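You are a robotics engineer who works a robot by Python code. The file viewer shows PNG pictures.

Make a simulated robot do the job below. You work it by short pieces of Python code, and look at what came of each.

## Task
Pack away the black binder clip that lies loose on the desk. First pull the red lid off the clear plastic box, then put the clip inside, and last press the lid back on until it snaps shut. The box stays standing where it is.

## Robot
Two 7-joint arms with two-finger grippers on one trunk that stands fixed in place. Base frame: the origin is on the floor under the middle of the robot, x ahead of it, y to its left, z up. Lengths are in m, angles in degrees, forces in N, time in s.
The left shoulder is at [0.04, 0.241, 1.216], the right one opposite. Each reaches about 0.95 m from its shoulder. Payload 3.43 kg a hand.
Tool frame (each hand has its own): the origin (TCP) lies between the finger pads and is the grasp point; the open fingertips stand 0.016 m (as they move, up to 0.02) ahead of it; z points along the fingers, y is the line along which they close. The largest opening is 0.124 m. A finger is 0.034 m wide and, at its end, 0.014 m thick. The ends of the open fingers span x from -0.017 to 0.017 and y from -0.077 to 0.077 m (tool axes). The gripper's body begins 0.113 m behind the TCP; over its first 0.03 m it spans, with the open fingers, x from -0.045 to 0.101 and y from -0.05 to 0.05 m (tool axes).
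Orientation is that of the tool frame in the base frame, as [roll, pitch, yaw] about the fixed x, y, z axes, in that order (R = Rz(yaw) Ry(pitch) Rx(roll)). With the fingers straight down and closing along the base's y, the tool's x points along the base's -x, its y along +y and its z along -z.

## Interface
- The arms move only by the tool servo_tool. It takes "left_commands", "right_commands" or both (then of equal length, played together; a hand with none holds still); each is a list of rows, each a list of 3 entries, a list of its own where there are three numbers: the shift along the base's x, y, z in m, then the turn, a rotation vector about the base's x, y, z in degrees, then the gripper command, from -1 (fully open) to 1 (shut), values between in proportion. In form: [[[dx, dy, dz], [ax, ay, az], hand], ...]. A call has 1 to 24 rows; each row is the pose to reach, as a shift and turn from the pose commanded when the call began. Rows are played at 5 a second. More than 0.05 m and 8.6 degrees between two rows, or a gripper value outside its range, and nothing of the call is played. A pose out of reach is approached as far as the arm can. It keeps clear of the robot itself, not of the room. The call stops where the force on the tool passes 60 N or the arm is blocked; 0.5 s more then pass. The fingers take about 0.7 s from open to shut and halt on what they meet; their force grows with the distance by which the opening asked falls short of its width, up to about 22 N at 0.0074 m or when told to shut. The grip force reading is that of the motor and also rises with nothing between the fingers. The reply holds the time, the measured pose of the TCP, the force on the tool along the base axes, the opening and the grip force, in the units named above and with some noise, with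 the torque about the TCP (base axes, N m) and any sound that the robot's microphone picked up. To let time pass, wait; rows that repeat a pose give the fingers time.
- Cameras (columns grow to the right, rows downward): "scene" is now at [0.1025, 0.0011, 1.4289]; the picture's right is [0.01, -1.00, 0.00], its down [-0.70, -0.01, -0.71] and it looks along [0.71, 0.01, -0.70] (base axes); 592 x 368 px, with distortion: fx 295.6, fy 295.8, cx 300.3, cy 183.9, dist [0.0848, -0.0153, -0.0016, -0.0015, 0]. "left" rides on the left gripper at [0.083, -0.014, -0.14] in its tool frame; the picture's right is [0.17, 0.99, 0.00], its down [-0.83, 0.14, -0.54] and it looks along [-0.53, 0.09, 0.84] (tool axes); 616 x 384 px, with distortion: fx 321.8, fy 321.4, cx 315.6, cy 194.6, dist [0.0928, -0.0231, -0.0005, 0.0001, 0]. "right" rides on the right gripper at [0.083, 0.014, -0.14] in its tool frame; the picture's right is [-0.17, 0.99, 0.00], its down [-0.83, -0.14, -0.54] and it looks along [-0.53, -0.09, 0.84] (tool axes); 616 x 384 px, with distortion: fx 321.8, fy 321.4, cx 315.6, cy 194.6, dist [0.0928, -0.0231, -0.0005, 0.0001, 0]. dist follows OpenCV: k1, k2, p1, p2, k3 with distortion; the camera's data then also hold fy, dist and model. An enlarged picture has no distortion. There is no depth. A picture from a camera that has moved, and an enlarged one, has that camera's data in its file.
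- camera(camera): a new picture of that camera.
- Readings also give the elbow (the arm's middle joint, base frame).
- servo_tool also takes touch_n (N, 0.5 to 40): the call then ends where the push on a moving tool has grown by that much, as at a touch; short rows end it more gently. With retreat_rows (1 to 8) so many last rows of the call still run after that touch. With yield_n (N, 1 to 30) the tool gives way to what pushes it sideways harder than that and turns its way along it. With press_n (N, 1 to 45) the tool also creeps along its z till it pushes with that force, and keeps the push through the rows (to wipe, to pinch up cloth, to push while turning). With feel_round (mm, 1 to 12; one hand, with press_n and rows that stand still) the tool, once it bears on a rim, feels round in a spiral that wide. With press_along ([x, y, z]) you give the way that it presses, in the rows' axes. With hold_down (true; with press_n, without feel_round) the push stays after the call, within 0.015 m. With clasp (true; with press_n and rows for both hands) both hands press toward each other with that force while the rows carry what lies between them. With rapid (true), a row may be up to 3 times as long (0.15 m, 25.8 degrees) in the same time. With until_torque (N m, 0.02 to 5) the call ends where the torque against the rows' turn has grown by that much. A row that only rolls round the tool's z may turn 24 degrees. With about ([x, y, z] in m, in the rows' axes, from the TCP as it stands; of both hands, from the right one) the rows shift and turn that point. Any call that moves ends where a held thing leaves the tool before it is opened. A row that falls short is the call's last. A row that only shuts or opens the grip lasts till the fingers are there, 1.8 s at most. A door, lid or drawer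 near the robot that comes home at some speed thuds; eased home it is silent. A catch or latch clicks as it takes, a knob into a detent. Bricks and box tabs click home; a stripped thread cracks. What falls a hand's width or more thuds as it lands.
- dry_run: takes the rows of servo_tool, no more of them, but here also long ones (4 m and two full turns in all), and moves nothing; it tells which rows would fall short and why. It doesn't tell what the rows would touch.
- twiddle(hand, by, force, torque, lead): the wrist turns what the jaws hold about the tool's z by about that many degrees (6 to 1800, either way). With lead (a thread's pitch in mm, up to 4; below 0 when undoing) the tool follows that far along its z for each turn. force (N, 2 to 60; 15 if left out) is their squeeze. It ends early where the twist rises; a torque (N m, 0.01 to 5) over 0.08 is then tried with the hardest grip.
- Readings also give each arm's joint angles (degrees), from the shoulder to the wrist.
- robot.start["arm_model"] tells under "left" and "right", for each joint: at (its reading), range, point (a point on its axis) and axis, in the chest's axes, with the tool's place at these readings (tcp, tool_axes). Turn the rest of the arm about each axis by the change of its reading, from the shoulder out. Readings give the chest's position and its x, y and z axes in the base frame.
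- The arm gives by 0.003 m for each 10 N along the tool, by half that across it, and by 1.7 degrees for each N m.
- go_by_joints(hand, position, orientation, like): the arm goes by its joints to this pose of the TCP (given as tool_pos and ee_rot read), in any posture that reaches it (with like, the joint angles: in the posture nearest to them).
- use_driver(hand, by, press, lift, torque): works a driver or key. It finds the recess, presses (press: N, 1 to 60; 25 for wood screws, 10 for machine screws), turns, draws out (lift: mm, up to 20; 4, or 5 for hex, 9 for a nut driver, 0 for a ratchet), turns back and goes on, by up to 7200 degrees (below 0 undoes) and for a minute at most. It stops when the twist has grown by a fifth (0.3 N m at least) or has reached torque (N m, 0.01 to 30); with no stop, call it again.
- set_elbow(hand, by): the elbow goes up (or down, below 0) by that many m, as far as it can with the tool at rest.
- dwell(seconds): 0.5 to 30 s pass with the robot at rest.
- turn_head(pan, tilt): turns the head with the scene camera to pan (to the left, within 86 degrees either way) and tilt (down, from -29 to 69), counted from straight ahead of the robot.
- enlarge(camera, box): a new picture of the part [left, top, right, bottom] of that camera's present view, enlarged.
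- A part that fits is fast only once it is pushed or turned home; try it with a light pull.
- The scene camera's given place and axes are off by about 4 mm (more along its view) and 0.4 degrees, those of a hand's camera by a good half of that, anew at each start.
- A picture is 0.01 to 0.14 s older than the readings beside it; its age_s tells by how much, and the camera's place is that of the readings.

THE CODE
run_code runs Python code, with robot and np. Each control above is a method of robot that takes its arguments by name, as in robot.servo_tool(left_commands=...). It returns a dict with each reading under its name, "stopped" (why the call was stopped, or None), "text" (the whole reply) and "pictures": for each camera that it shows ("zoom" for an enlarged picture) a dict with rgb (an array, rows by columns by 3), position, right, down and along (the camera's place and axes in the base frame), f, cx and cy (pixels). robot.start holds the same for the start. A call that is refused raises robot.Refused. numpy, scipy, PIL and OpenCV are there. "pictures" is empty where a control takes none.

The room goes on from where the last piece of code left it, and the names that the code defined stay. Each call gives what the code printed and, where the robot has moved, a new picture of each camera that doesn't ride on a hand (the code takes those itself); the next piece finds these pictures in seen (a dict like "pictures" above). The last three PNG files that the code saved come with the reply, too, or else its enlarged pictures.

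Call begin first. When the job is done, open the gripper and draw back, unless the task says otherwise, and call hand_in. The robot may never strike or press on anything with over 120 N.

Request:
begin()

```text
The code runs in /workdir/runs/start0.
clock: 0.0
left_tool_pos: [0.5593, 0.2359, 1.0431]
left_ee_rot: [179.9, 0.0, -177.9]
left_force: [0.3, 0.4, 0.5]
left_moment: [0.03, -0.03, 0.0]
left_gripper_width: 0.1241
left_grip_force: 0.0
left_joint angles: [94.0, 43.5, -84.4, 93.7, 135.2, -121.4, 94.5]
left_elbow: [0.3246, 0.4685, 1.2364]
right_tool_pos: [0.4, -0.1159, 1.0621]
right_ee_rot: [179.9, 0.0, -177.9]
right_force: [0.6, -0.4, -0.2]
right_moment: [-0.03, -0.04, 0.0]
right_gripper_width: 0.1242
right_grip_force: 0.1
right_joint angles: [94.1, 37.4, -78.4, 122.5, -123.0, 124.4, -139.2]
right_elbow: [0.3494, -0.4397, 1.2436]
chest position: [-0.0001, -0.0004, 1.2149]
chest axes: [[1.0, 0.0, 0.0], [0.0, 1.0, 0.0], [0.0, 0.0, 1.0]]
head pan, tilt: [0.8, 44.6]
at 0 s; pictures: scene
```

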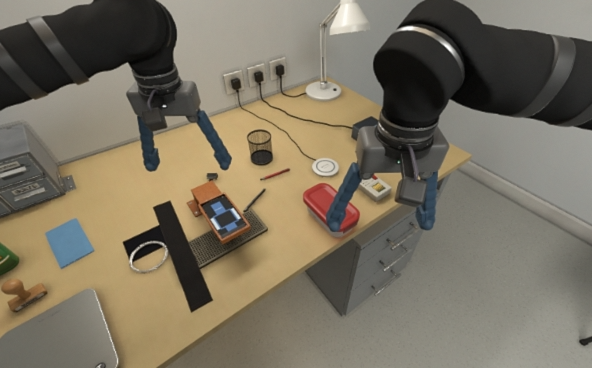

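```python
from PIL import Image
import cv2
print(robot.start.keys())
def save(p,name,s=1):
    im=Image.fromarray(np.asarray(p['rgb']).astype(np.uint8))
    if s!=1: im=im.resize((int(im.width*s),int(im.height*s)),Image.LANCZOS)
    im.save(name)
def info(p): 
    print({k:(np.round(v,4).tolist() if isinstance(v,(np.ndarray,list,float)) else v) for k,v in p.items() if k!='rgb'})
z=robot.enlarge(camera='scene',box=[130,110,430,300])['pictures']['zoom'];save(z,'a.png');info(z)
l=robot.camera(camera='left')['pictures']['left'];save(l,'b.png',2);info(l)
r=robot.camera(camera='right')['pictures']['right'];save(r,'c.png',2);info(r)
print(robot.start['arm_model'])
```

```text
dict_keys(['stopped', 'text', 'clock', 'left_tool_pos', 'left_ee_rot', 'left_force', 'left_moment', 'left_gripper_width', 'left_grip_force', 'left_joint angles', 'left_elbow', 'right_tool_pos', 'right_ee_rot', 'right_force', 'right_moment', 'right_gripper_width', 'right_grip_force', 'right_joint angles', 'right_elbow', 'chest position', 'chest axes', 'head pan, tilt', 'pictures', 'arm_model'])
{'position': [0.1025, 0.0011, 1.4289], 'right': [0.014, -0.9999, 0.0], 'down': [-0.7024, -0.0099, -0.7117], 'along': [0.7117, 0.01, -0.7025], 'f': 586.6, 'cx': 333.3, 'cy': 145.4, 'age_s': 0.021}
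{'position': [0.4781, 0.2195, 1.1816], 'right': [-0.2025, 0.9793, 0.0004], 'down': [0.8248, 0.1704, 0.539], 'along': [0.5278, 0.1094, -0.8423], 'f': 321.8, 'cx': 315.6, 'cy': 194.6, 'fy': 321.4, 'dist': [0.0928, -0.0231, -0.0005, 0.0001, 0.0], 'model': 'radial', 'age_s': 0.036}
{'position': [0.3177, -0.104, 1.2028], 'right': [0.1289, 0.9916, 0.0005], 'down': [0.8354, -0.1088, 0.5388], 'along': [0.5345, -0.069, -0.8423], 'f': 321.8, 'cx': 315.6, 'cy': 194.6, 'fy': 321.4, 'dist': [0.0928, -0.0231, -0.0005, 0.0001, 0.0], 'model': 'radial', 'age_s': 0.051}
{'left': {'at': [94.03, 43.53, -84.42, 93.74, 135.21, -121.44, 94.53], 'range': [[-66.0, 170.0], [-23.0, 147.0], [-147.0, 147.0], [2.0, 144.0], [-164.0, 164.0], [-164.0, 164.0], [-172.0, 172.0]], 'point': [[0.04, 0.1683, 0.0], [0.04, 0.2412, 0.0], [0.1195, 0.3169, 0.0056], [0.326, 0.471, 0.0232], [0.4169, 0.4095, 0.0402], [0.559, 0.2365, 0.0722], [0.5591, 0.2364, 0.0172]], 'axis': [[0.0, -1.0, 0.0], [-0.0703, 0.0, 0.9975], [-0.7232, -0.6887, -0.051], [0.1368, -0.0705, -0.9881], [-0.6283, 0.7649, -0.1415], [-0.8655, 0.0354, 0.4996], [-0.0006, 0.0002, 1.0]], 'slides': [False, False, False, False, False, False, False], 'tcp': [0.5592, 0.2364, -0.1728], 'tool_axes': [[-0.9993, -0.0383, -0.0006], [-0.0383, 0.9993, -0.0002], [0.0006, -0.0002, -1.0]]}, 'right': {'at': [94.13, 37.36, -78.44, 122.5, -123.02, 124.41, -139.21], 'range': [[-66.0, 170.0], [-23.0, 147.0], [-147.0, 147.0], [2.0, 144.0], [-164.0, 164.0], [-164.0, 164.0], [-172.0, 172.0]], 'point': [[0.04, -0.1684, 0.0], [0.04, -0.2413, 0.0], [0.1271, -0.3079, 0.0063], [0.3485, -0.4392, 0.0285], [0.3856, -0.3374, 0.0526], [0.3996, -0.1151, 0.092], [0.3996, -0.1151, 0.037]], 'axis': [[0.0, -1.0, 0.0], [0.072, 0.0, -0.9974], [0.7928, -0.6068, 0.0572], [-0.1918, -0.1593, 0.9684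], [0.0619, 0.9828, 0.1739], [-0.5897, 0.6345, -0.4998], [-0.0003, 0.0004, -1.0]], 'slides': [False, False, False, False, False, False, False], 'tcp': [0.3996, -0.115, -0.153], 'tool_axes': [[-0.9993, -0.0368, 0.0003], [-0.0368, 0.9993, 0.0004], [-0.0003, 0.0004, -1.0]]}}
at 0 s; pictures: a.png, b.png, c.png
```

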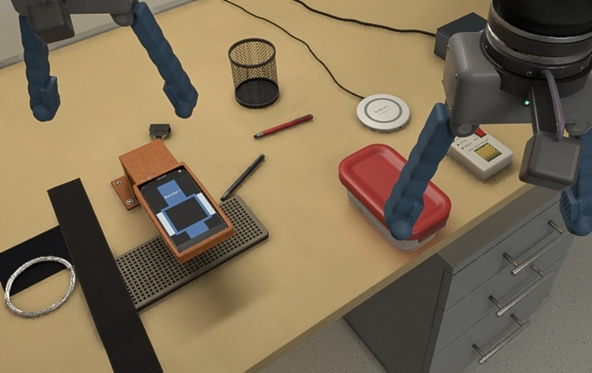

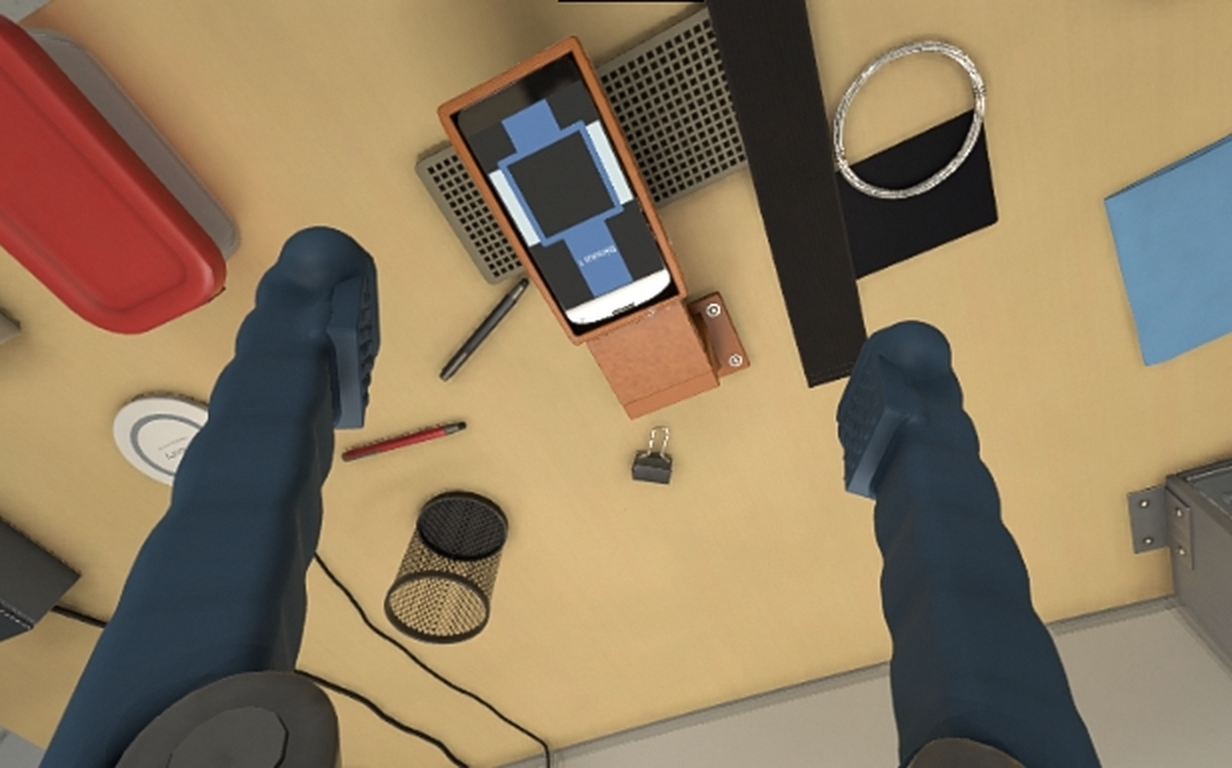

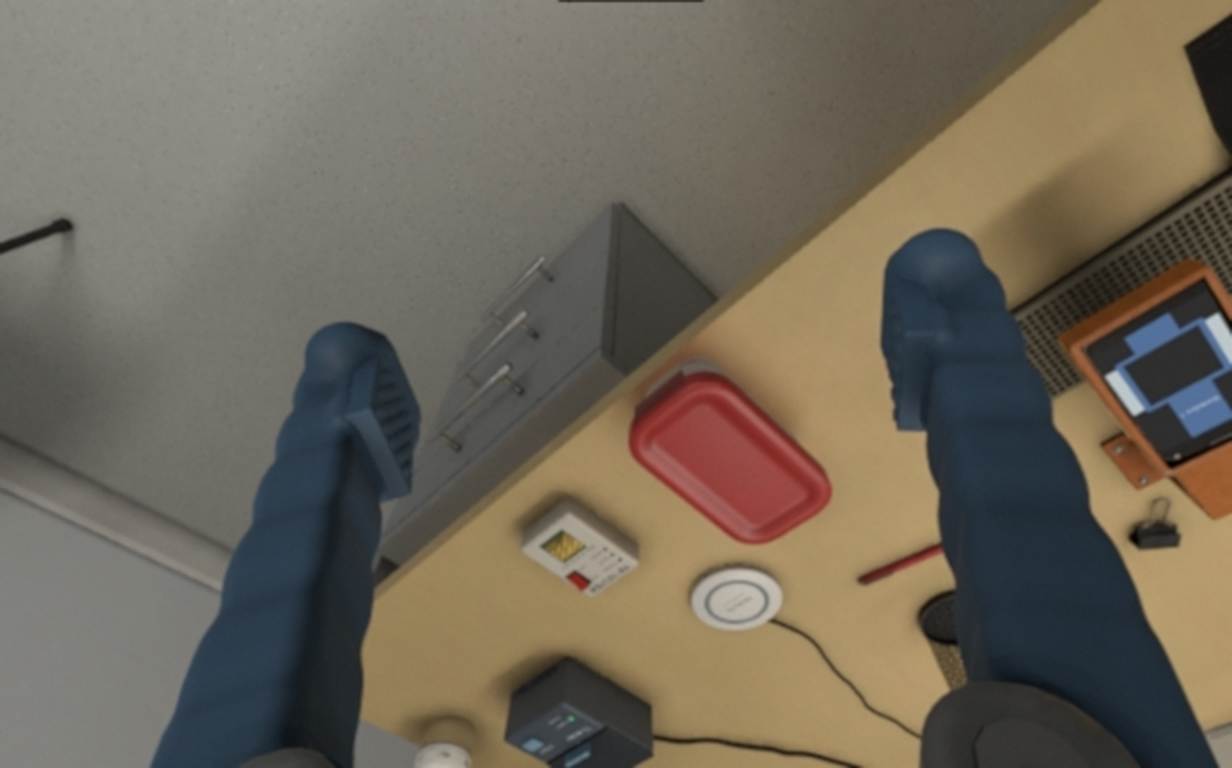

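```python
from scipy.spatial.transform import Rotation as Rot
def ray(p,u,v):
    fx=p['f'];fy=p.get('fy',fx)
    if p.get('dist') is not None:
        K=np.array([[fx,0,p['cx']],[0,fy,p['cy']],[0,0,1.]])
        x,y=cv2.undistortPoints(np.array([[[u,v]]],float),K,np.array(p['dist'],float))[0,0]
    else: x,y=(u-p['cx'])/fx,(v-p['cy'])/fy
    d=x*np.array(p['right'])+y*np.array(p['down'])+np.array(p['along'])
    return np.array(p['position'],float),d/np.linalg.norm(d)
def onz(p,u,v,z):
    o,d=ray(p,u,v);return o+d*(z-o[2])/d[2]
def proj(p,P):
    P=np.atleast_2d(P)-np.array(p['position'])
    c=np.stack([P@np.array(p['right']),P@np.array(p['down']),P@np.array(p['along'])],1)
    fx=p['f'];fy=p.get('fy',fx)
    K=np.array([[fx,0,p['cx']],[0,fy,p['cy']],[0,0,1.]])
    d=np.array(p['dist'],float) if p.get('dist') is not None else np.zeros(5)
    return cv2.projectPoints(c,np.zeros(3),np.zeros(3),K,d)[0][:,0]
def tri(*obs):
    A=np.zeros((3,3));b=np.zeros(3);R=[]
    for p,u,v in obs:
        o,d=ray(p,u,v);M=np.eye(3)-np.outer(d,d);A+=M;b+=M@o;R.append((o,M))
    X=np.linalg.solve(A,b)
    return X,[round(float(np.linalg.norm(M@(X-o))),4) for o,M in R]
s0=robot.start['pictures']['scene'];l0=l;r0=r
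print('clip',tri((l0,652/2,468/2),(r0,1157/2,535/2),(z,159,130)))
print('charger',tri((r0,737/2,598/2),(z,384,111)))
print('pen tip',tri((l0,343/2,458/2),(z,312,117),(r0,860/2,581/2)))
print('pen tip2',tri((l0,465/2,426/2),(z,254,137)))
zb=robot.enlarge(camera='scene',box=[285,170,385,245])['pictures']['zoom'];save(zb,'a.png',2)
zr=robot.enlarge(camera='right',box=[295,165,435,285])['pictures']['zoom'];save(zr,'b.png',2)
zl=robot.enlarge(camera='left',box=[0,0,200,180])['pictures']['zoom'];save(zl,'c.png',2)
for q in (zb,zr,zl):info(q);print(q['rgb'].shape)
```

```text
clip (array([0.81110635, 0.30446633, 0.7636906 ]), [0.0025, 0.0019, 0.004])
charger (array([ 0.8156589 , -0.07013877,  0.80113239]), [0.0023, 0.0023])
pen tip (array([0.85868927, 0.05331213, 0.75369938]), [0.0024, 0.0052, 0.0036])
pen tip2 (array([0.82262667, 0.14668534, 0.7359006 ]), [0.0004, 0.0004])
{'position': [0.1025, 0.0011, 1.4289], 'right': [0.014, -0.9999, 0.0], 'down': [-0.7024, -0.0099, -0.7117], 'along': [0.7117, 0.01, -0.7025], 'f': 1476.5, 'cx': 123.6, 'cy': 69.2, 'age_s': 0.021}
(373, 592, 3)
{'position': [0.3177, -0.104, 1.2028], 'right': [0.1289, 0.9916, 0.0005], 'down': [0.8354, -0.1088, 0.5388], 'along': [0.5345, -0.069, -0.8423], 'f': 1036.5, 'cx': 151.2, 'cy': 95.3, 'age_s': 0.051}
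(385, 616, 3)
{'position': [0.4781, 0.2195, 1.1816], 'right': [-0.2025, 0.9793, 0.0004], 'down': [0.8248, 0.1704, 0.539], 'along': [0.5278, 0.1094, -0.8423], 'f': 712.3, 'cx': 669.2, 'cy': 415.1, 'age_s': 0.036}
(385, 616, 3)
at 0 s; pictures: a.png, b.png, c.png
```

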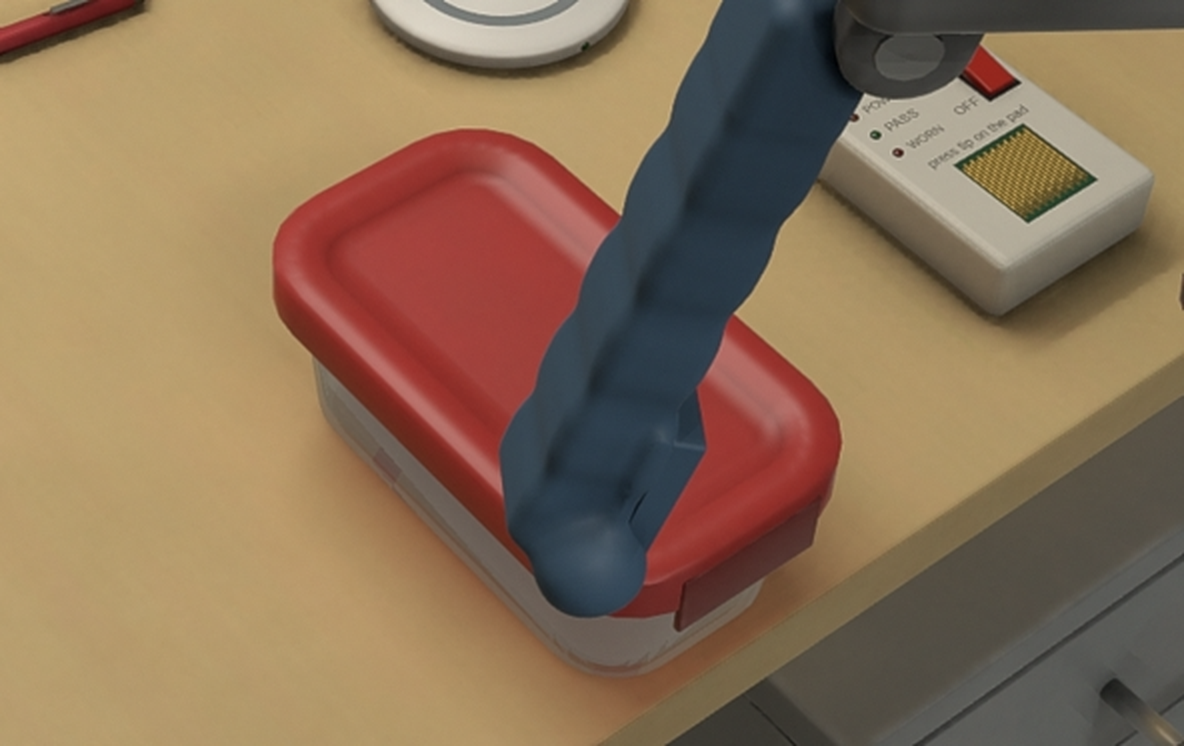

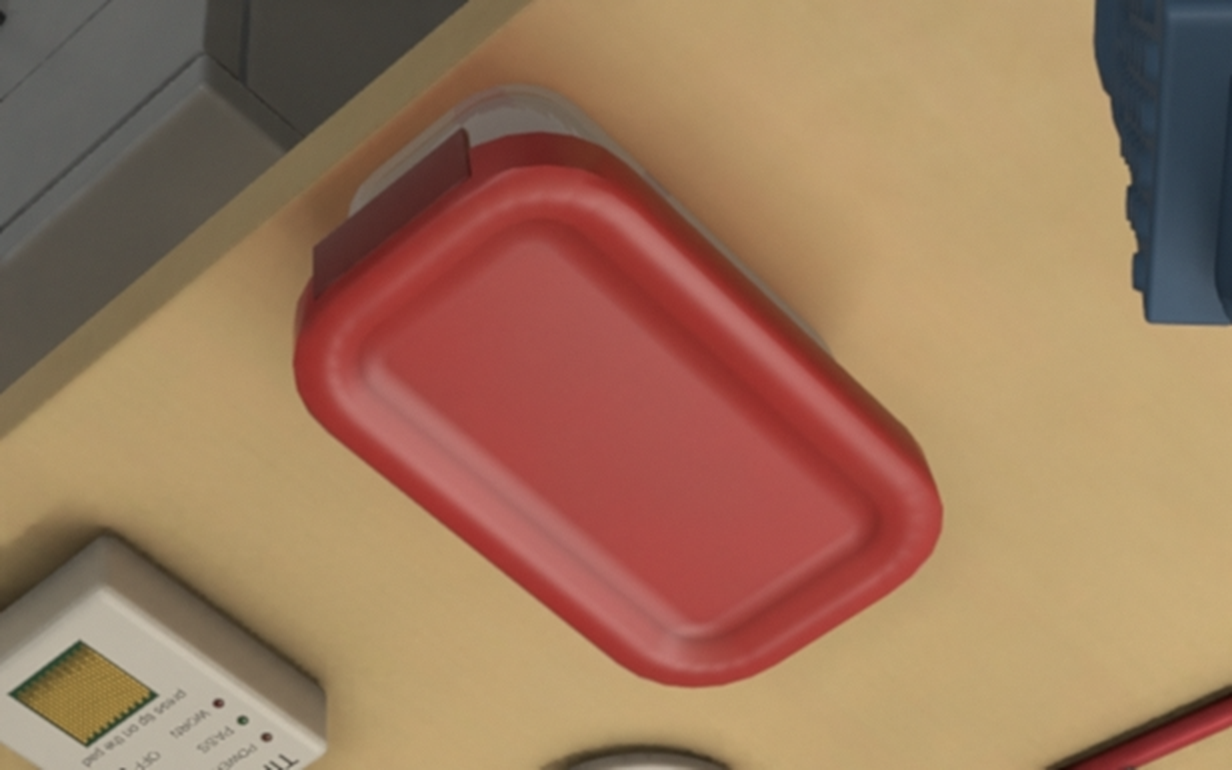

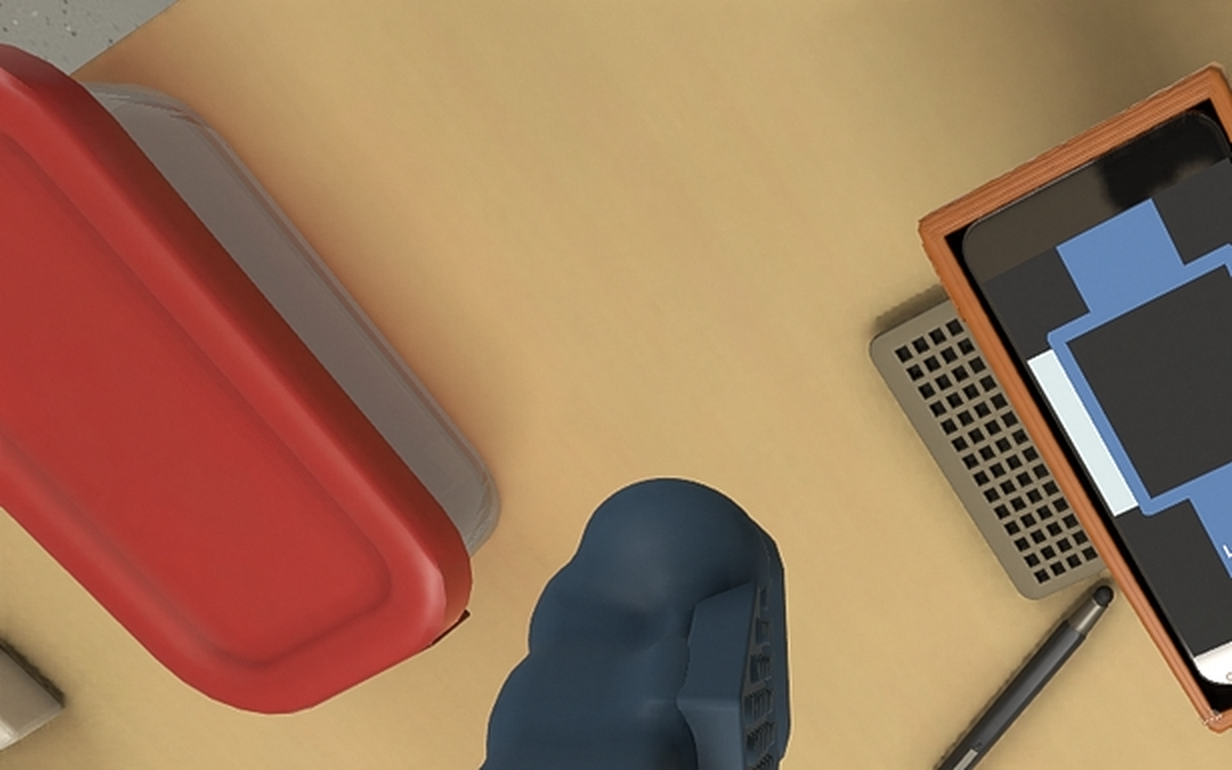

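```python
np.set_printoptions(precision=4,suppress=True)
# flap corners
print('flap bottom L',tri((zb,679/2,630/2),(zr,465/2,129/2)))
print('flap top L',tri((zb,686/2,582/2),(zr,470/2,175/2)))
print('flap bottom R',tri((zb,812/2,545/2),(zr,314/2,248/2)))
print('flap top R',tri((zb,818/2,500/2),(zr,314/2,298/2)))
print('inner far left corner',tri((zb,338/2,258/2),(zr,868/2,520/2),(zl,385/2,585/2)))
print('inner far right corner',tri((zb,482/2,180/2),(zr,693/2,630/2),(zl,250/2,660/2)))
print('grid corner',tri((zl,1030/2,597/2),(z,236,196)), tri((zl,872/2,345/2),(z,268,237)))
for zz in (0.75,):
    print('desk edge',[onz(z,*uv,zz) for uv in [(247,372),(435,255),(530,190)]])
    print('desk edge r',[onz(r0,uv[0]/2,uv[1]/2,zz) for uv in [(1105,3),(720,310),(380,597)]])
    print('stand', [onz(l0,uv[0]/2,uv[1]/2,zz) for uv in [(718,293),(750,366),(462,525),(653,470),(660,428)]])
```

```text
flap bottom L (array([ 0.5458, -0.0998,  0.8224]), [0.0022, 0.0022])
flap top L (array([ 0.5452, -0.0997,  0.8424]), [0.0018, 0.0018])
flap bottom R (array([ 0.5679, -0.135 ,  0.8288]), [0.0021, 0.0021])
flap top R (array([ 0.5717, -0.1354,  0.8421]), [0.002, 0.002])
inner far left corner (array([ 0.6854, -0.0118,  0.807 ]), [0.0052, 0.0042, 0.0018])
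inner far right corner (array([ 0.7203, -0.0557,  0.804 ]), [0.0045, 0.0036, 0.0012])
grid corner (array([0.6833, 0.158 , 0.7447]), [0.0003, 0.0003]) (array([0.6138, 0.1029, 0.7364]), [0.0003, 0.0003])
desk edge [array([0.4069, 0.1076, 0.75  ]), array([ 0.5762, -0.1331,  0.75  ]), array([ 0.6974, -0.2915,  0.75  ])]
desk edge r [array([0.3773, 0.1648, 0.75  ]), array([ 0.5418, -0.0638,  0.75  ]), array([ 0.8231, -0.4292,  0.75  ])]
stand [array([0.6548, 0.3203, 0.75  ]), array([0.709 , 0.3615, 0.75  ]), array([0.9236, 0.1545, 0.75  ]), array([0.826 , 0.3108, 0.75  ]), array([0.7811, 0.3066, 0.75  ])]
at 0 s; pictures: none, as the robot has not moved
```

```python
state=dict(robot.start)
def upd(res):
    for k,v in res.items():
        if k not in('pictures',): state[k]=v
    return res
def pose(h):
    return np.array(state[h+'_tool_pos'],float),Rot.from_euler('xyz',state[h+'_ee_rot'],degrees=True)
def frame(zv,xh):
    zv=np.array(zv,float);zv/=np.linalg.norm(zv);x=np.array(xh,float);x-=zv*(x@zv);x/=np.linalg.norm(x)
    return Rot.from_matrix(np.stack([x,np.cross(zv,x),zv],1))
def eul(R): return [float(a) for a in R.as_euler('xyz',degrees=True)]
grip={'left':-1.,'right':-1.}
def brief(res,hs=('left','right')):
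    print('t',res.get('clock'),'stopped',res.get('stopped'))
    for h in hs:
        if h+'_tool_pos' in res:
            print(' ',h,res[h+'_tool_pos'],res[h+'_ee_rot'],'F',res[h+'_force'],'M',res[h+'_moment'],'w',res[h+'_gripper_width'],'gf',res[h+'_grip_force'],'q',res[h+'_joint angles'],'el',res[h+'_elbow'])
    known=('clock','left_','right_','chest','head pan')
    for ln in res['text'].split('\n'):
        if ln.strip() and not ln.startswith(known): print('  >',ln)
def rows_to(h,P,R=None,step=0.03,ang=6,g=None):
    p0,R0=pose(h);d=np.array(P,float)-p0
    rv=np.zeros(3) if R is None else (R*R0.inv()).as_rotvec(degrees=True)
    n=max(1,int(np.ceil(max(np.linalg.norm(d)/step,np.linalg.norm(rv)/ang))))
    g=grip[h] if g is None else g
    return [[(d*(i+1)/n).tolist(),(rv*(i+1)/n).tolist(),g] for i in range(n)]
def move(h,P,R=None,step=0.03,ang=6,g=None,quiet=False,**kw):
    if R is None: R=pose(h)[1]
    if g is not None: grip[h]=g
    while True:
        rows=rows_to(h,P,R,step,ang)
        res=upd(robot.servo_tool(**{h+'_commands':rows[:24]},**kw))
        if len(rows)<=24 or res['stopped']: break
    if not quiet: brief(res,(h,))
    return res
def dry(h,P,R):
    p0,R0=pose(h)
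    res=robot.dry_run(**{h+'_commands':[[(np.array(P)-p0).tolist(),(R*R0.inv()).as_rotvec(degrees=True).tolist(),grip[h]]]})
    print(res['text']);return res
def cam(c): return robot.camera(camera=c)['pictures'][c]
def zoom(c,box): return robot.enlarge(camera=c,box=[int(b) for b in box])['pictures']['zoom']
print([onz(zr,u/2,v/2,0.81) for u,v in [(470,175),(314,298),(868,520),(693,630),(540,228),(365,372)]])
a=np.radians(35);U=np.array([np.cos(a),np.sin(a),0]);V=np.array([-np.sin(a),np.cos(a),0]);Z=np.array([0,0,1.])
def side(t): 
    t=np.radians(t);return frame(U*np.cos(t)-Z*np.sin(t),Z)
print(eul(side(10)))
dry('right',np.array([0.57,-0.12,0.84])-0.12*U,side(10))
dry('right',np.array([0.60,-0.10,0.77]),side(10))
dry('left',[0.645,-0.07,0.82],frame(-Z,-U))
dry('left',[0.645,-0.07,0.82],frame(-Z,U))
for t in (20,30,40,50):
    t_=np.radians(t)
    dry('left',[0.825,0.31,0.75],frame([np.sin(t_),0,-np.cos(t_)],[-1,0,0]))
```

```text
[array([ 0.5677, -0.0984,  0.81  ]), array([ 0.5967, -0.1373,  0.81  ]), array([ 0.6824, -0.0083,  0.81  ]), array([ 0.7147, -0.0529,  0.81  ]), array([ 0.584 , -0.0839,  0.81  ]), array([ 0.6198, -0.128 ,  0.81  ])]
[180.0, -80.00000000000001, 35.0]
every row is in reach
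every row is in reach
every row is in reach
every row is in reach
left hand would fall short: row 1 (row 1: the arm is stretched; short by 0.059 m and 3.0 degrees; no clear posture reaches the last pose from here)
left hand would fall short: row 1 (row 1: the arm is stretched; short by 0.017 m and 1.0 degrees; no clear posture reaches the last pose from here)
every row is in reach
every row is in reach
at 0 s; pictures: scene
```

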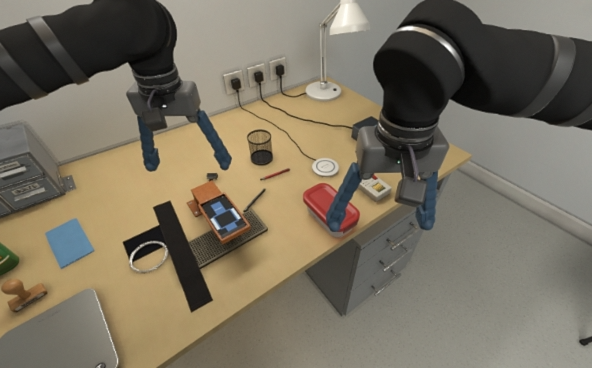

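```python
move('right',[0.42,-0.2,1.05],frame(-Z,U),ang=8)
move('right',np.array([0.575,-0.118,0.90])-0.13*U,side(15),ang=7)
r1=cam('right');save(r1,'a.png',2)
zb1=zoom('scene',[285,170,385,245]);save(zb1,'b.png',2)
```

```text
t 4.4 stopped None
  right [0.4201, -0.2, 1.0506] [-179.8, -0.2, 34.9] F [-0.4, -0.2, 0.2] M [0.01, 0.0, 0.01] w 0.1242 gf 0.1 q [81.7, 48.4, -65.9, 123.0, -137.0, 137.5, -12.8] el [0.3025, -0.4979, 1.1895]
  > right joints allow a turn about the tool's z of: [200.0, -170.0]
t 7.5 stopped None
  right [0.4673, -0.1903, 0.9005] [-180.0, -74.9, 35.0] F [-0.3, 1.1, -0.3] M [0.03, 0.02, -0.01] w 0.1242 gf 0.1 q [-16.1, 51.5, -16.3, 129.9, -160.0, 19.2, 11.0] el [0.0029, -0.5235, 0.9811]
  > right joints allow a turn about the tool's z of: [230.0, -180.0]
at 8 s; pictures: scene, a.png, b.png
```

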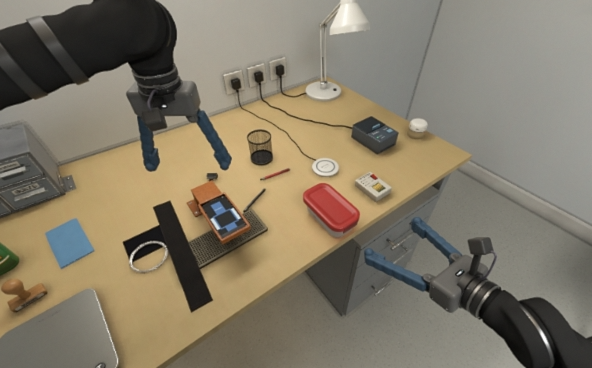

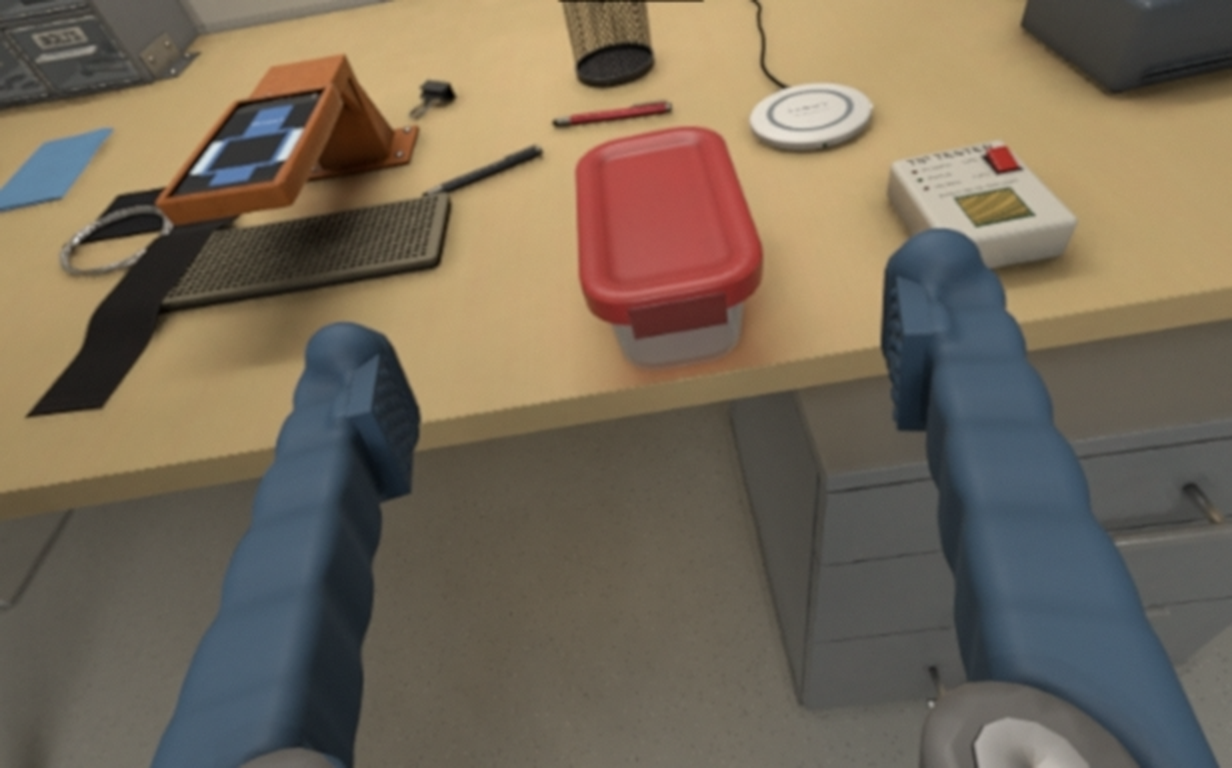

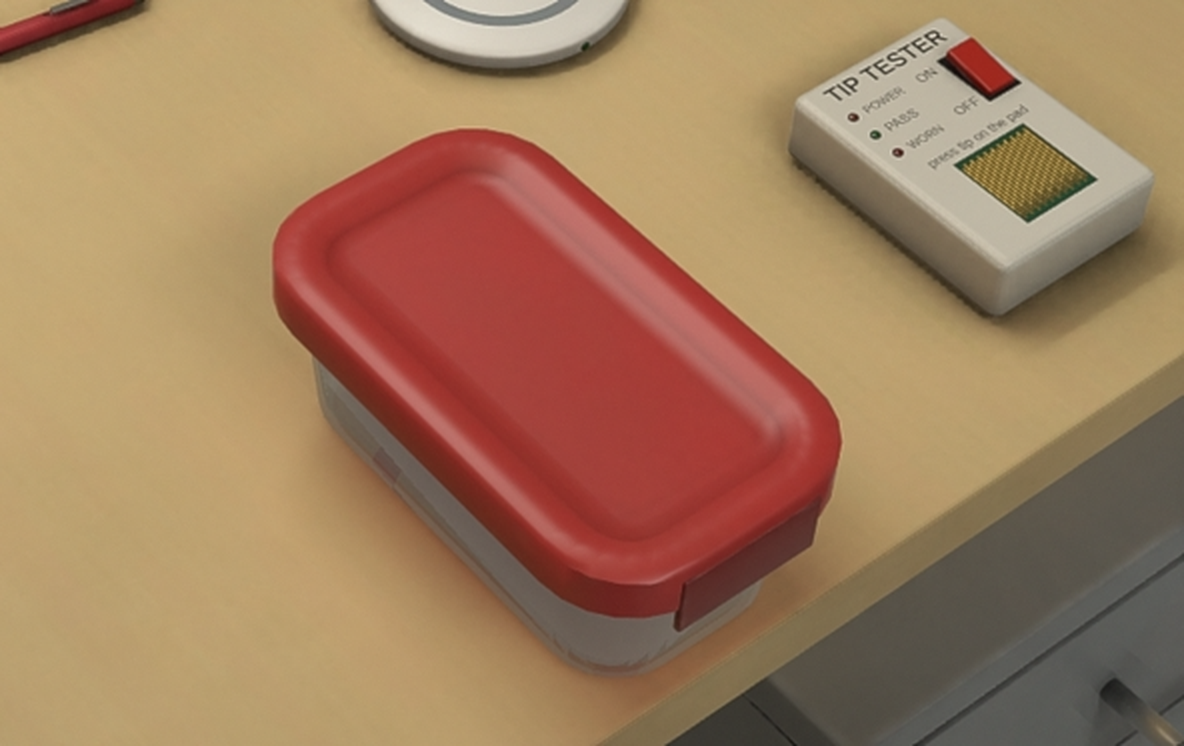

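```python
zr1=zoom('right',[260,55,420,195])
move('right',np.array([0.575,-0.118,0.785])-0.11*U,side(3),ang=7)
r2=cam('right');save(r2,'a.png',2)
move('left',[0.60,0.02,1.04],frame(-Z,-U),ang=7)
l1=cam('left');save(l1,'b.png',2)
save(zr1,'c.png',2)
```

```text
t 8.9 stopped None
  right [0.485, -0.1826, 0.7842] [-179.5, -87.0, 34.3] F [-0.5, -0.1, -0.6] M [0.03, 0.0, 0.01] w 0.1242 gf 0.2 q [-7.4, 44.5, -35.5, 101.6, -139.7, -20.6, 2.1] el [0.0324, -0.4847, 0.9384]
  > right joints allow a turn about the tool's z of: [190.0, -190.0]
t 11.2 stopped None
  left [0.601, 0.0198, 1.0393] [-179.7, 0.1, -144.8] F [-0.1, 0.2, 0.6] M [0.01, -0.04, 0.0] w 0.1241 gf 0.1 q [99.2, 12.2, -93.5, 70.8, 135.0, -111.2, 129.9] el [0.3983, 0.2877, 1.2724]
  > left joints allow a turn about the tool's z of: [330.0, -70.0]
at 11 s; pictures: scene, a.png, b.png, c.png
```

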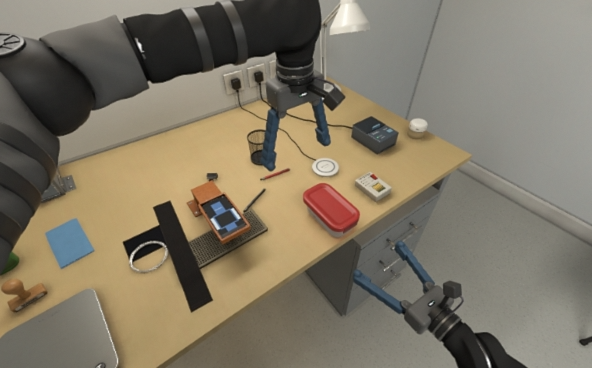

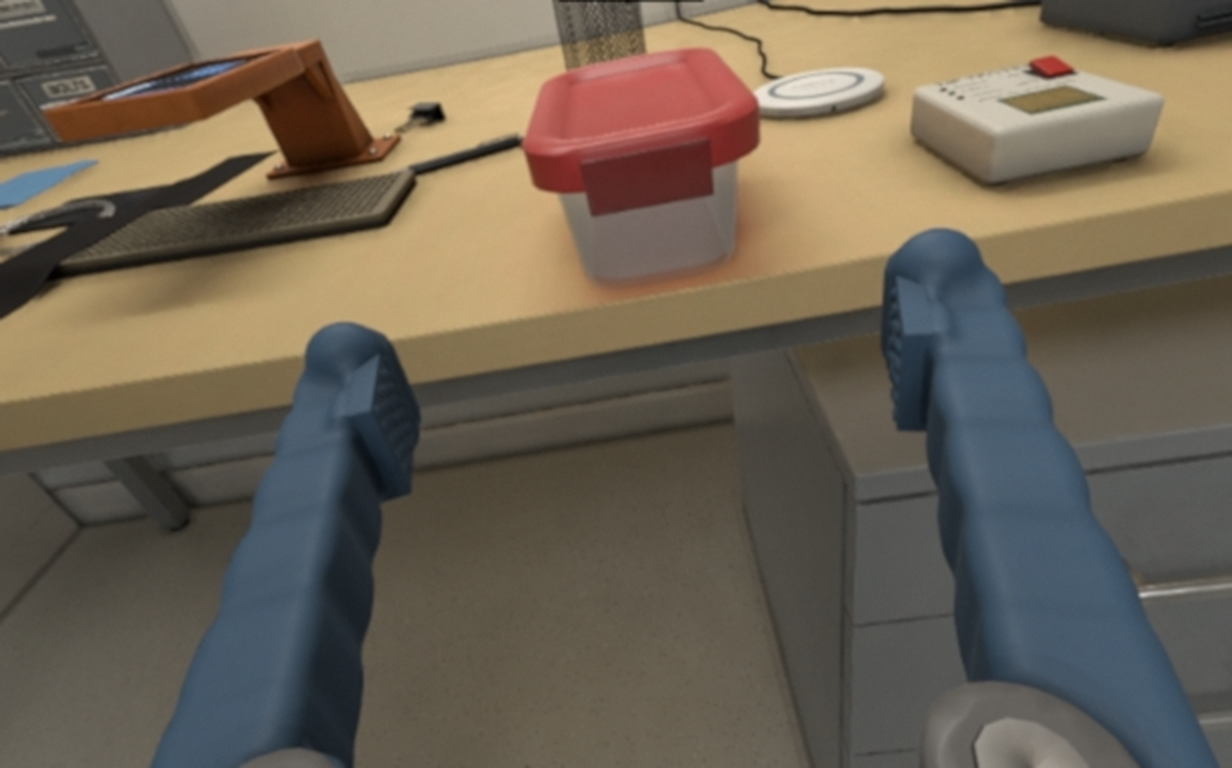

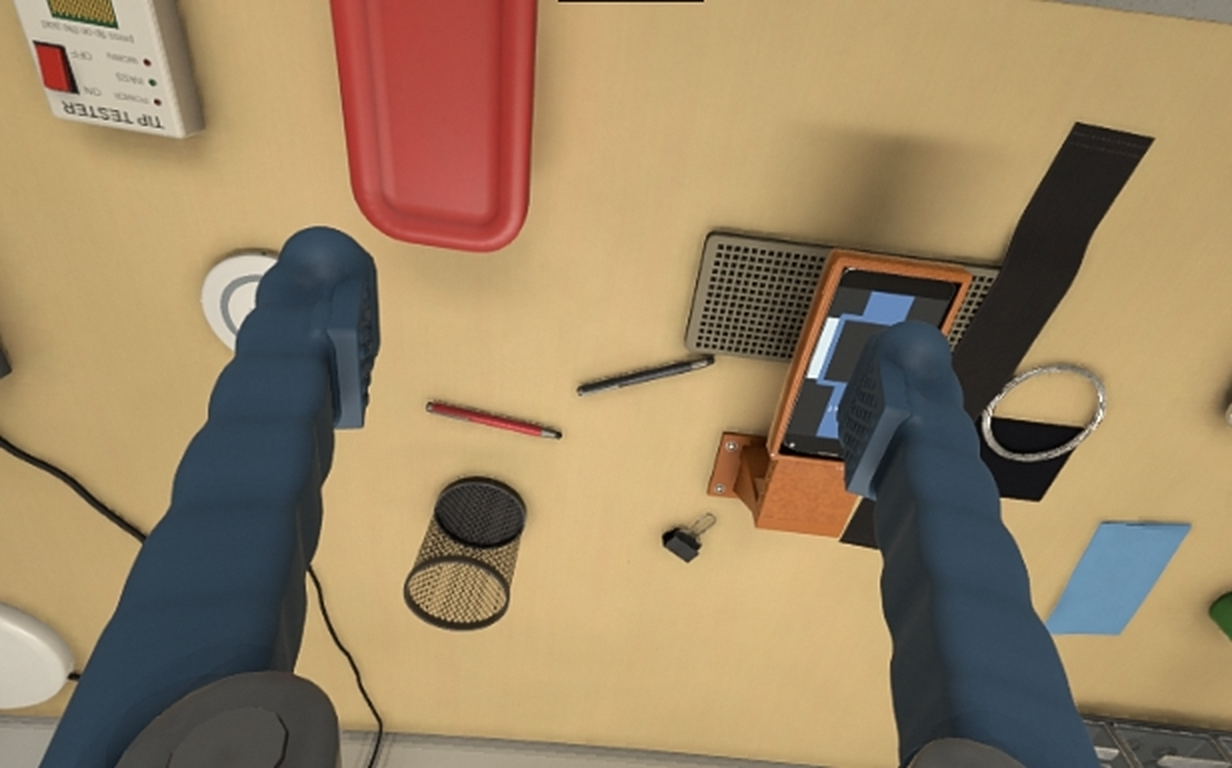

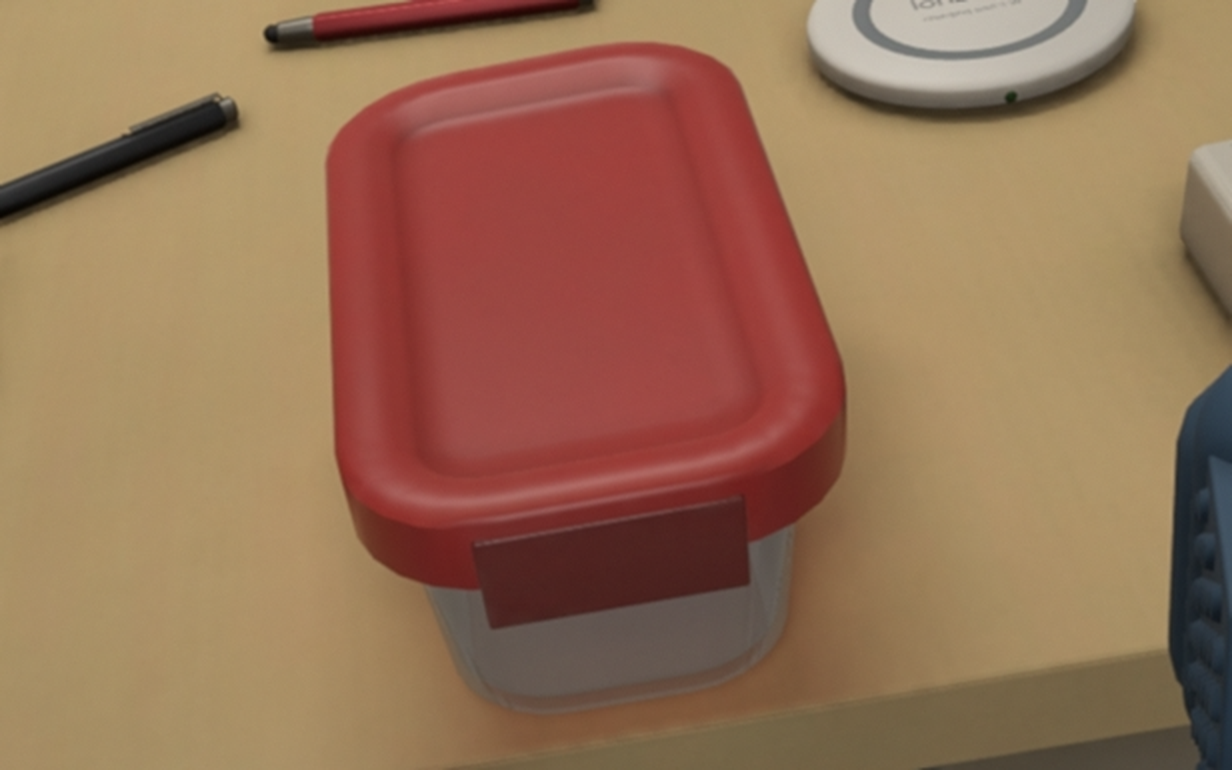

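```python
zr2=zoom('right',[240,10,410,160]);save(zr2,'a.png',2)
zclip1=zoom('left',[295,235,395,300])
move('left',np.array([0.655,-0.065,0.95])-0.07*U,frame(-Z,-U),ang=7)
l2=cam('left');save(l2,'b.png',2)
save(zclip1,'c.png',2)
```

```text
t 12.9 stopped None
  left [0.596, -0.1047, 0.9515] [179.6, -0.3, -145.3] F [-1.0, 1.1, 0.6] M [0.0, -0.03, -0.03] w 0.1241 gf 0.1 q [90.5, -7.5, -95.1, 51.4, 126.8, -104.9, 126.5] el [0.3977, 0.1615, 1.2165]
  > left joints allow a turn about the tool's z of: [310.0, -60.0]
at 13 s; pictures: scene, a.png, b.png, c.png
```

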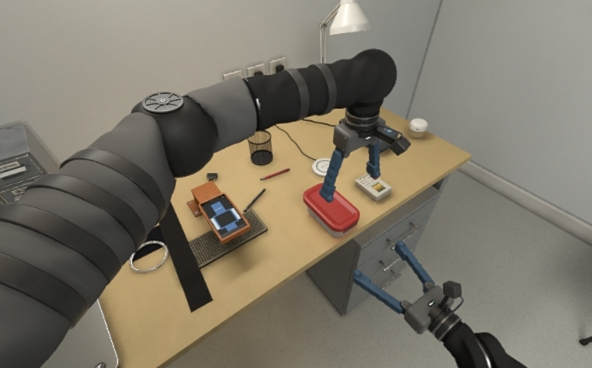

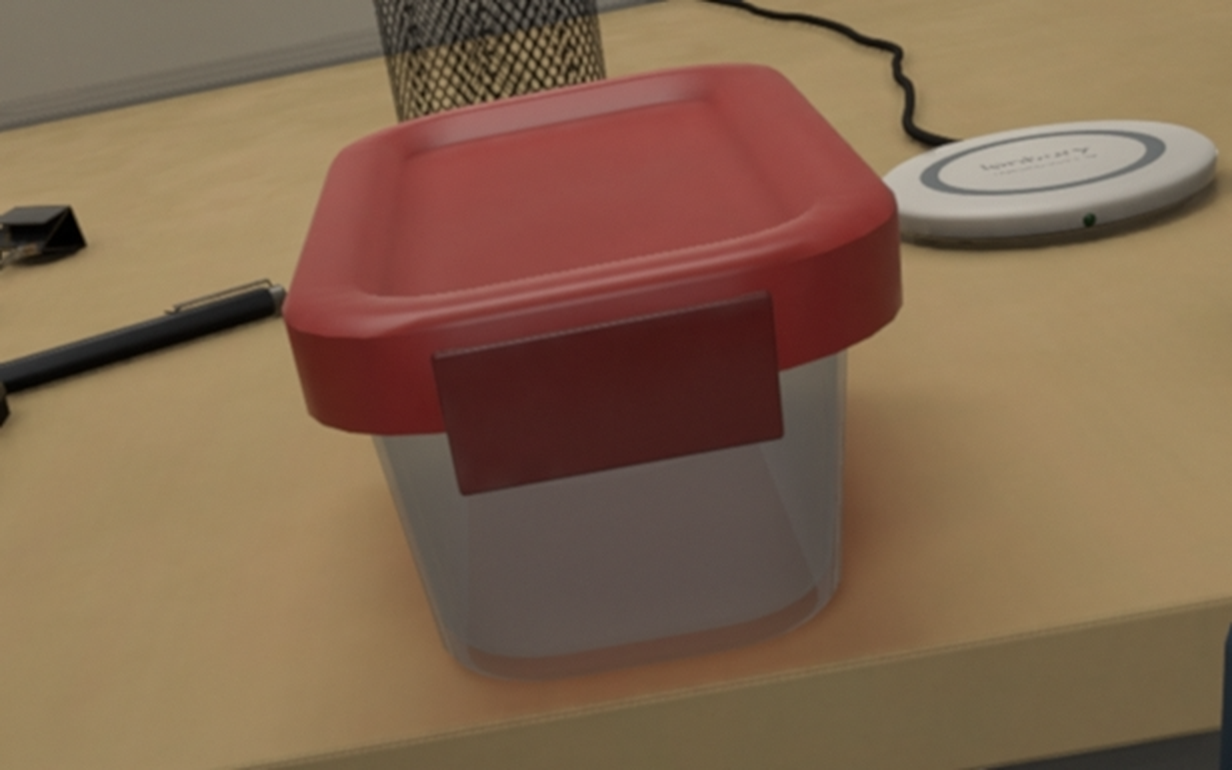

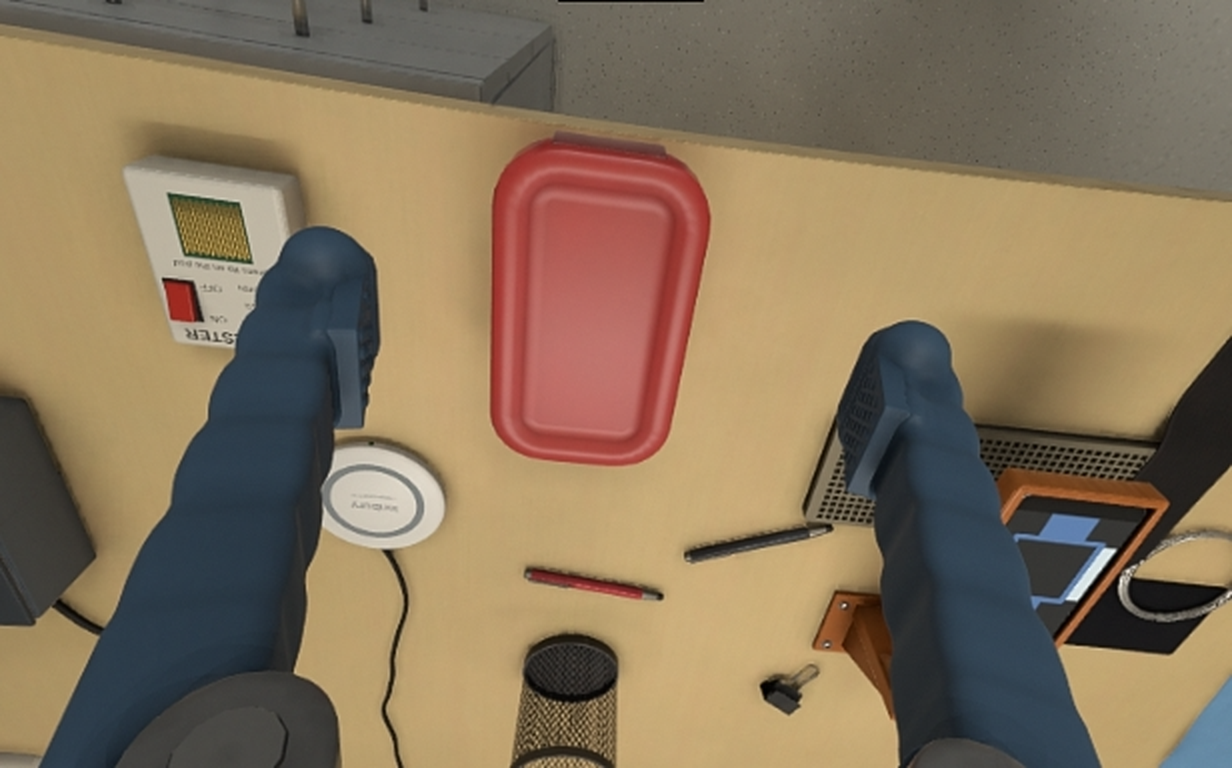

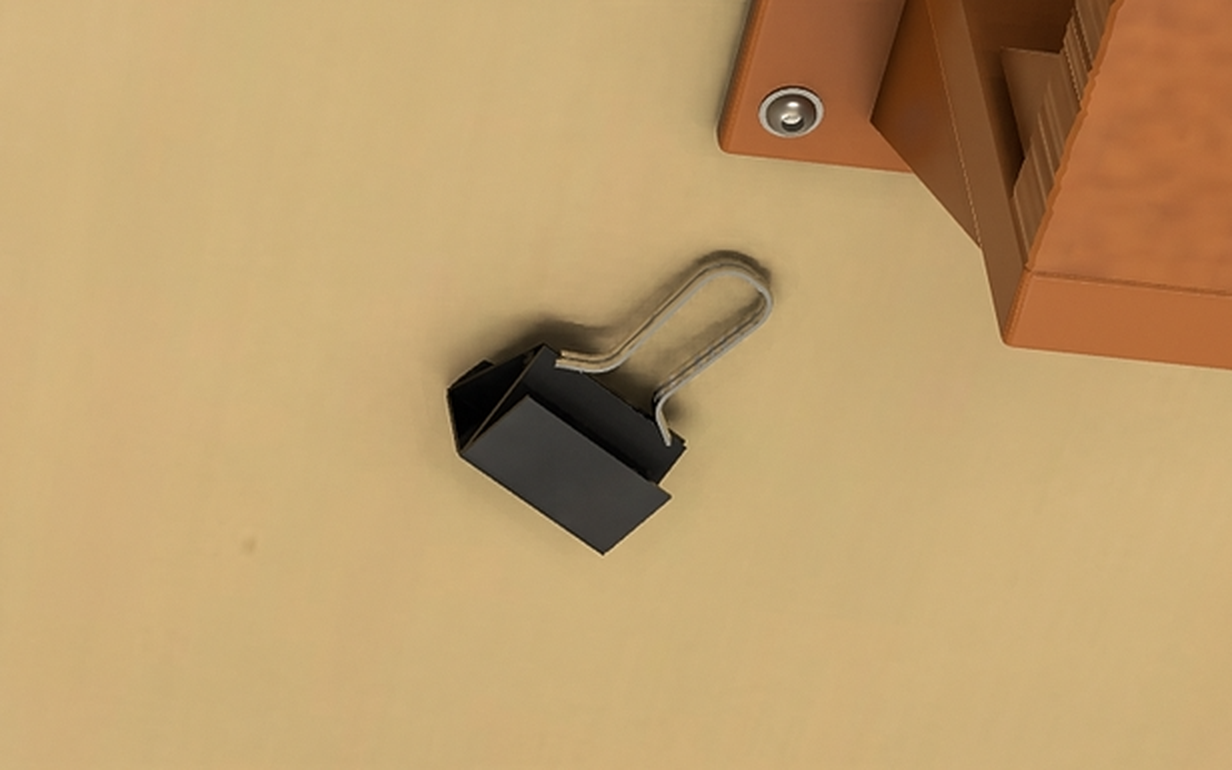

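```python
zl2=zoom('left',[170,55,450,245]);save(zl2,'a.png',2)
print('flap TL',tri((zr1,473/2,546/2),(zr2,433/2,357/2),(zr,470/2,175/2)))
print('flap TR',tri((zr1,744/2,498/2),(zr2,771/2,294/2),(zr,314/2,298/2)))
print('flap BL',tri((zr1,492/2,628/2),(zr2,463/2,494/2),(zr,465/2,129/2)))
print('flap BR',tri((zr1,749/2,584/2),(zr2,783/2,436/2),(zr,314/2,248/2)))
print('led',tri((zr1,1011/2,97/2),(zr2,1089/2,220/2),(l2,371/2,443/2)))
print('pen tip',tri((l0,465/2,426/2),(l1,562/2,435/2),(l2,662/2,597/2),(zr1,266/2,34/2)))
print('screw',tri((l1,720/2,489/2),(l2,827/2,645/2)))
from scipy.optimize import least_squares
from scipy.spatial import ConvexHull
def redmask(p):
    im=np.asarray(p['rgb']).astype(float);im=cv2.GaussianBlur(im,(0,0),0.7)
    m=((im[...,0]>1.62*im[...,1])&(im[...,0]>1.55*im[...,2])&(im[...,1]<1.22*im[...,2]+4)).astype(np.uint8)
    cs,_=cv2.findContours(m,cv2.RETR_EXTERNAL,cv2.CHAIN_APPROX_NONE)
    return max(cs,key=cv2.contourArea)[:,0].astype(float)
views=[zb1,zr,zr1,zr2,zl2,zl]
tiles=[]
for p in views:
    c=redmask(p);im=np.asarray(p['rgb']).astype(np.uint8).copy()
    for u,v in c.astype(int): im[v,u]=(0,255,0)
    tiles.append(cv2.resize(im,(616,385)))
Image.fromarray(np.vstack([np.hstack(tiles[:2]),np.hstack(tiles[2:4]),np.hstack(tiles[4:])])).save('b.png')
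```

```text
flap TL (array([ 0.5757, -0.1003,  0.8005]), [0.0023, 0.0019, 0.0026])
flap TR (array([ 0.6056, -0.1406,  0.8005]), [0.0021, 0.002, 0.003])
flap BL (array([ 0.5763, -0.1   ,  0.7788]), [0.0023, 0.0019, 0.0025])
flap BR (array([ 0.6057, -0.1404,  0.7791]), [0.0021, 0.0019, 0.0029])
led (array([ 0.8436, -0.1014,  0.7457]), [0.0008, 0.0013, 0.0005])
pen tip (array([0.8177, 0.1477, 0.7444]), [0.0017, 0.0005, 0.0008, 0.0013])
screw (array([0.7627, 0.2871, 0.7445]), [0.0001, 0.0001])
at 13 s; pictures: a.png, b.png
```

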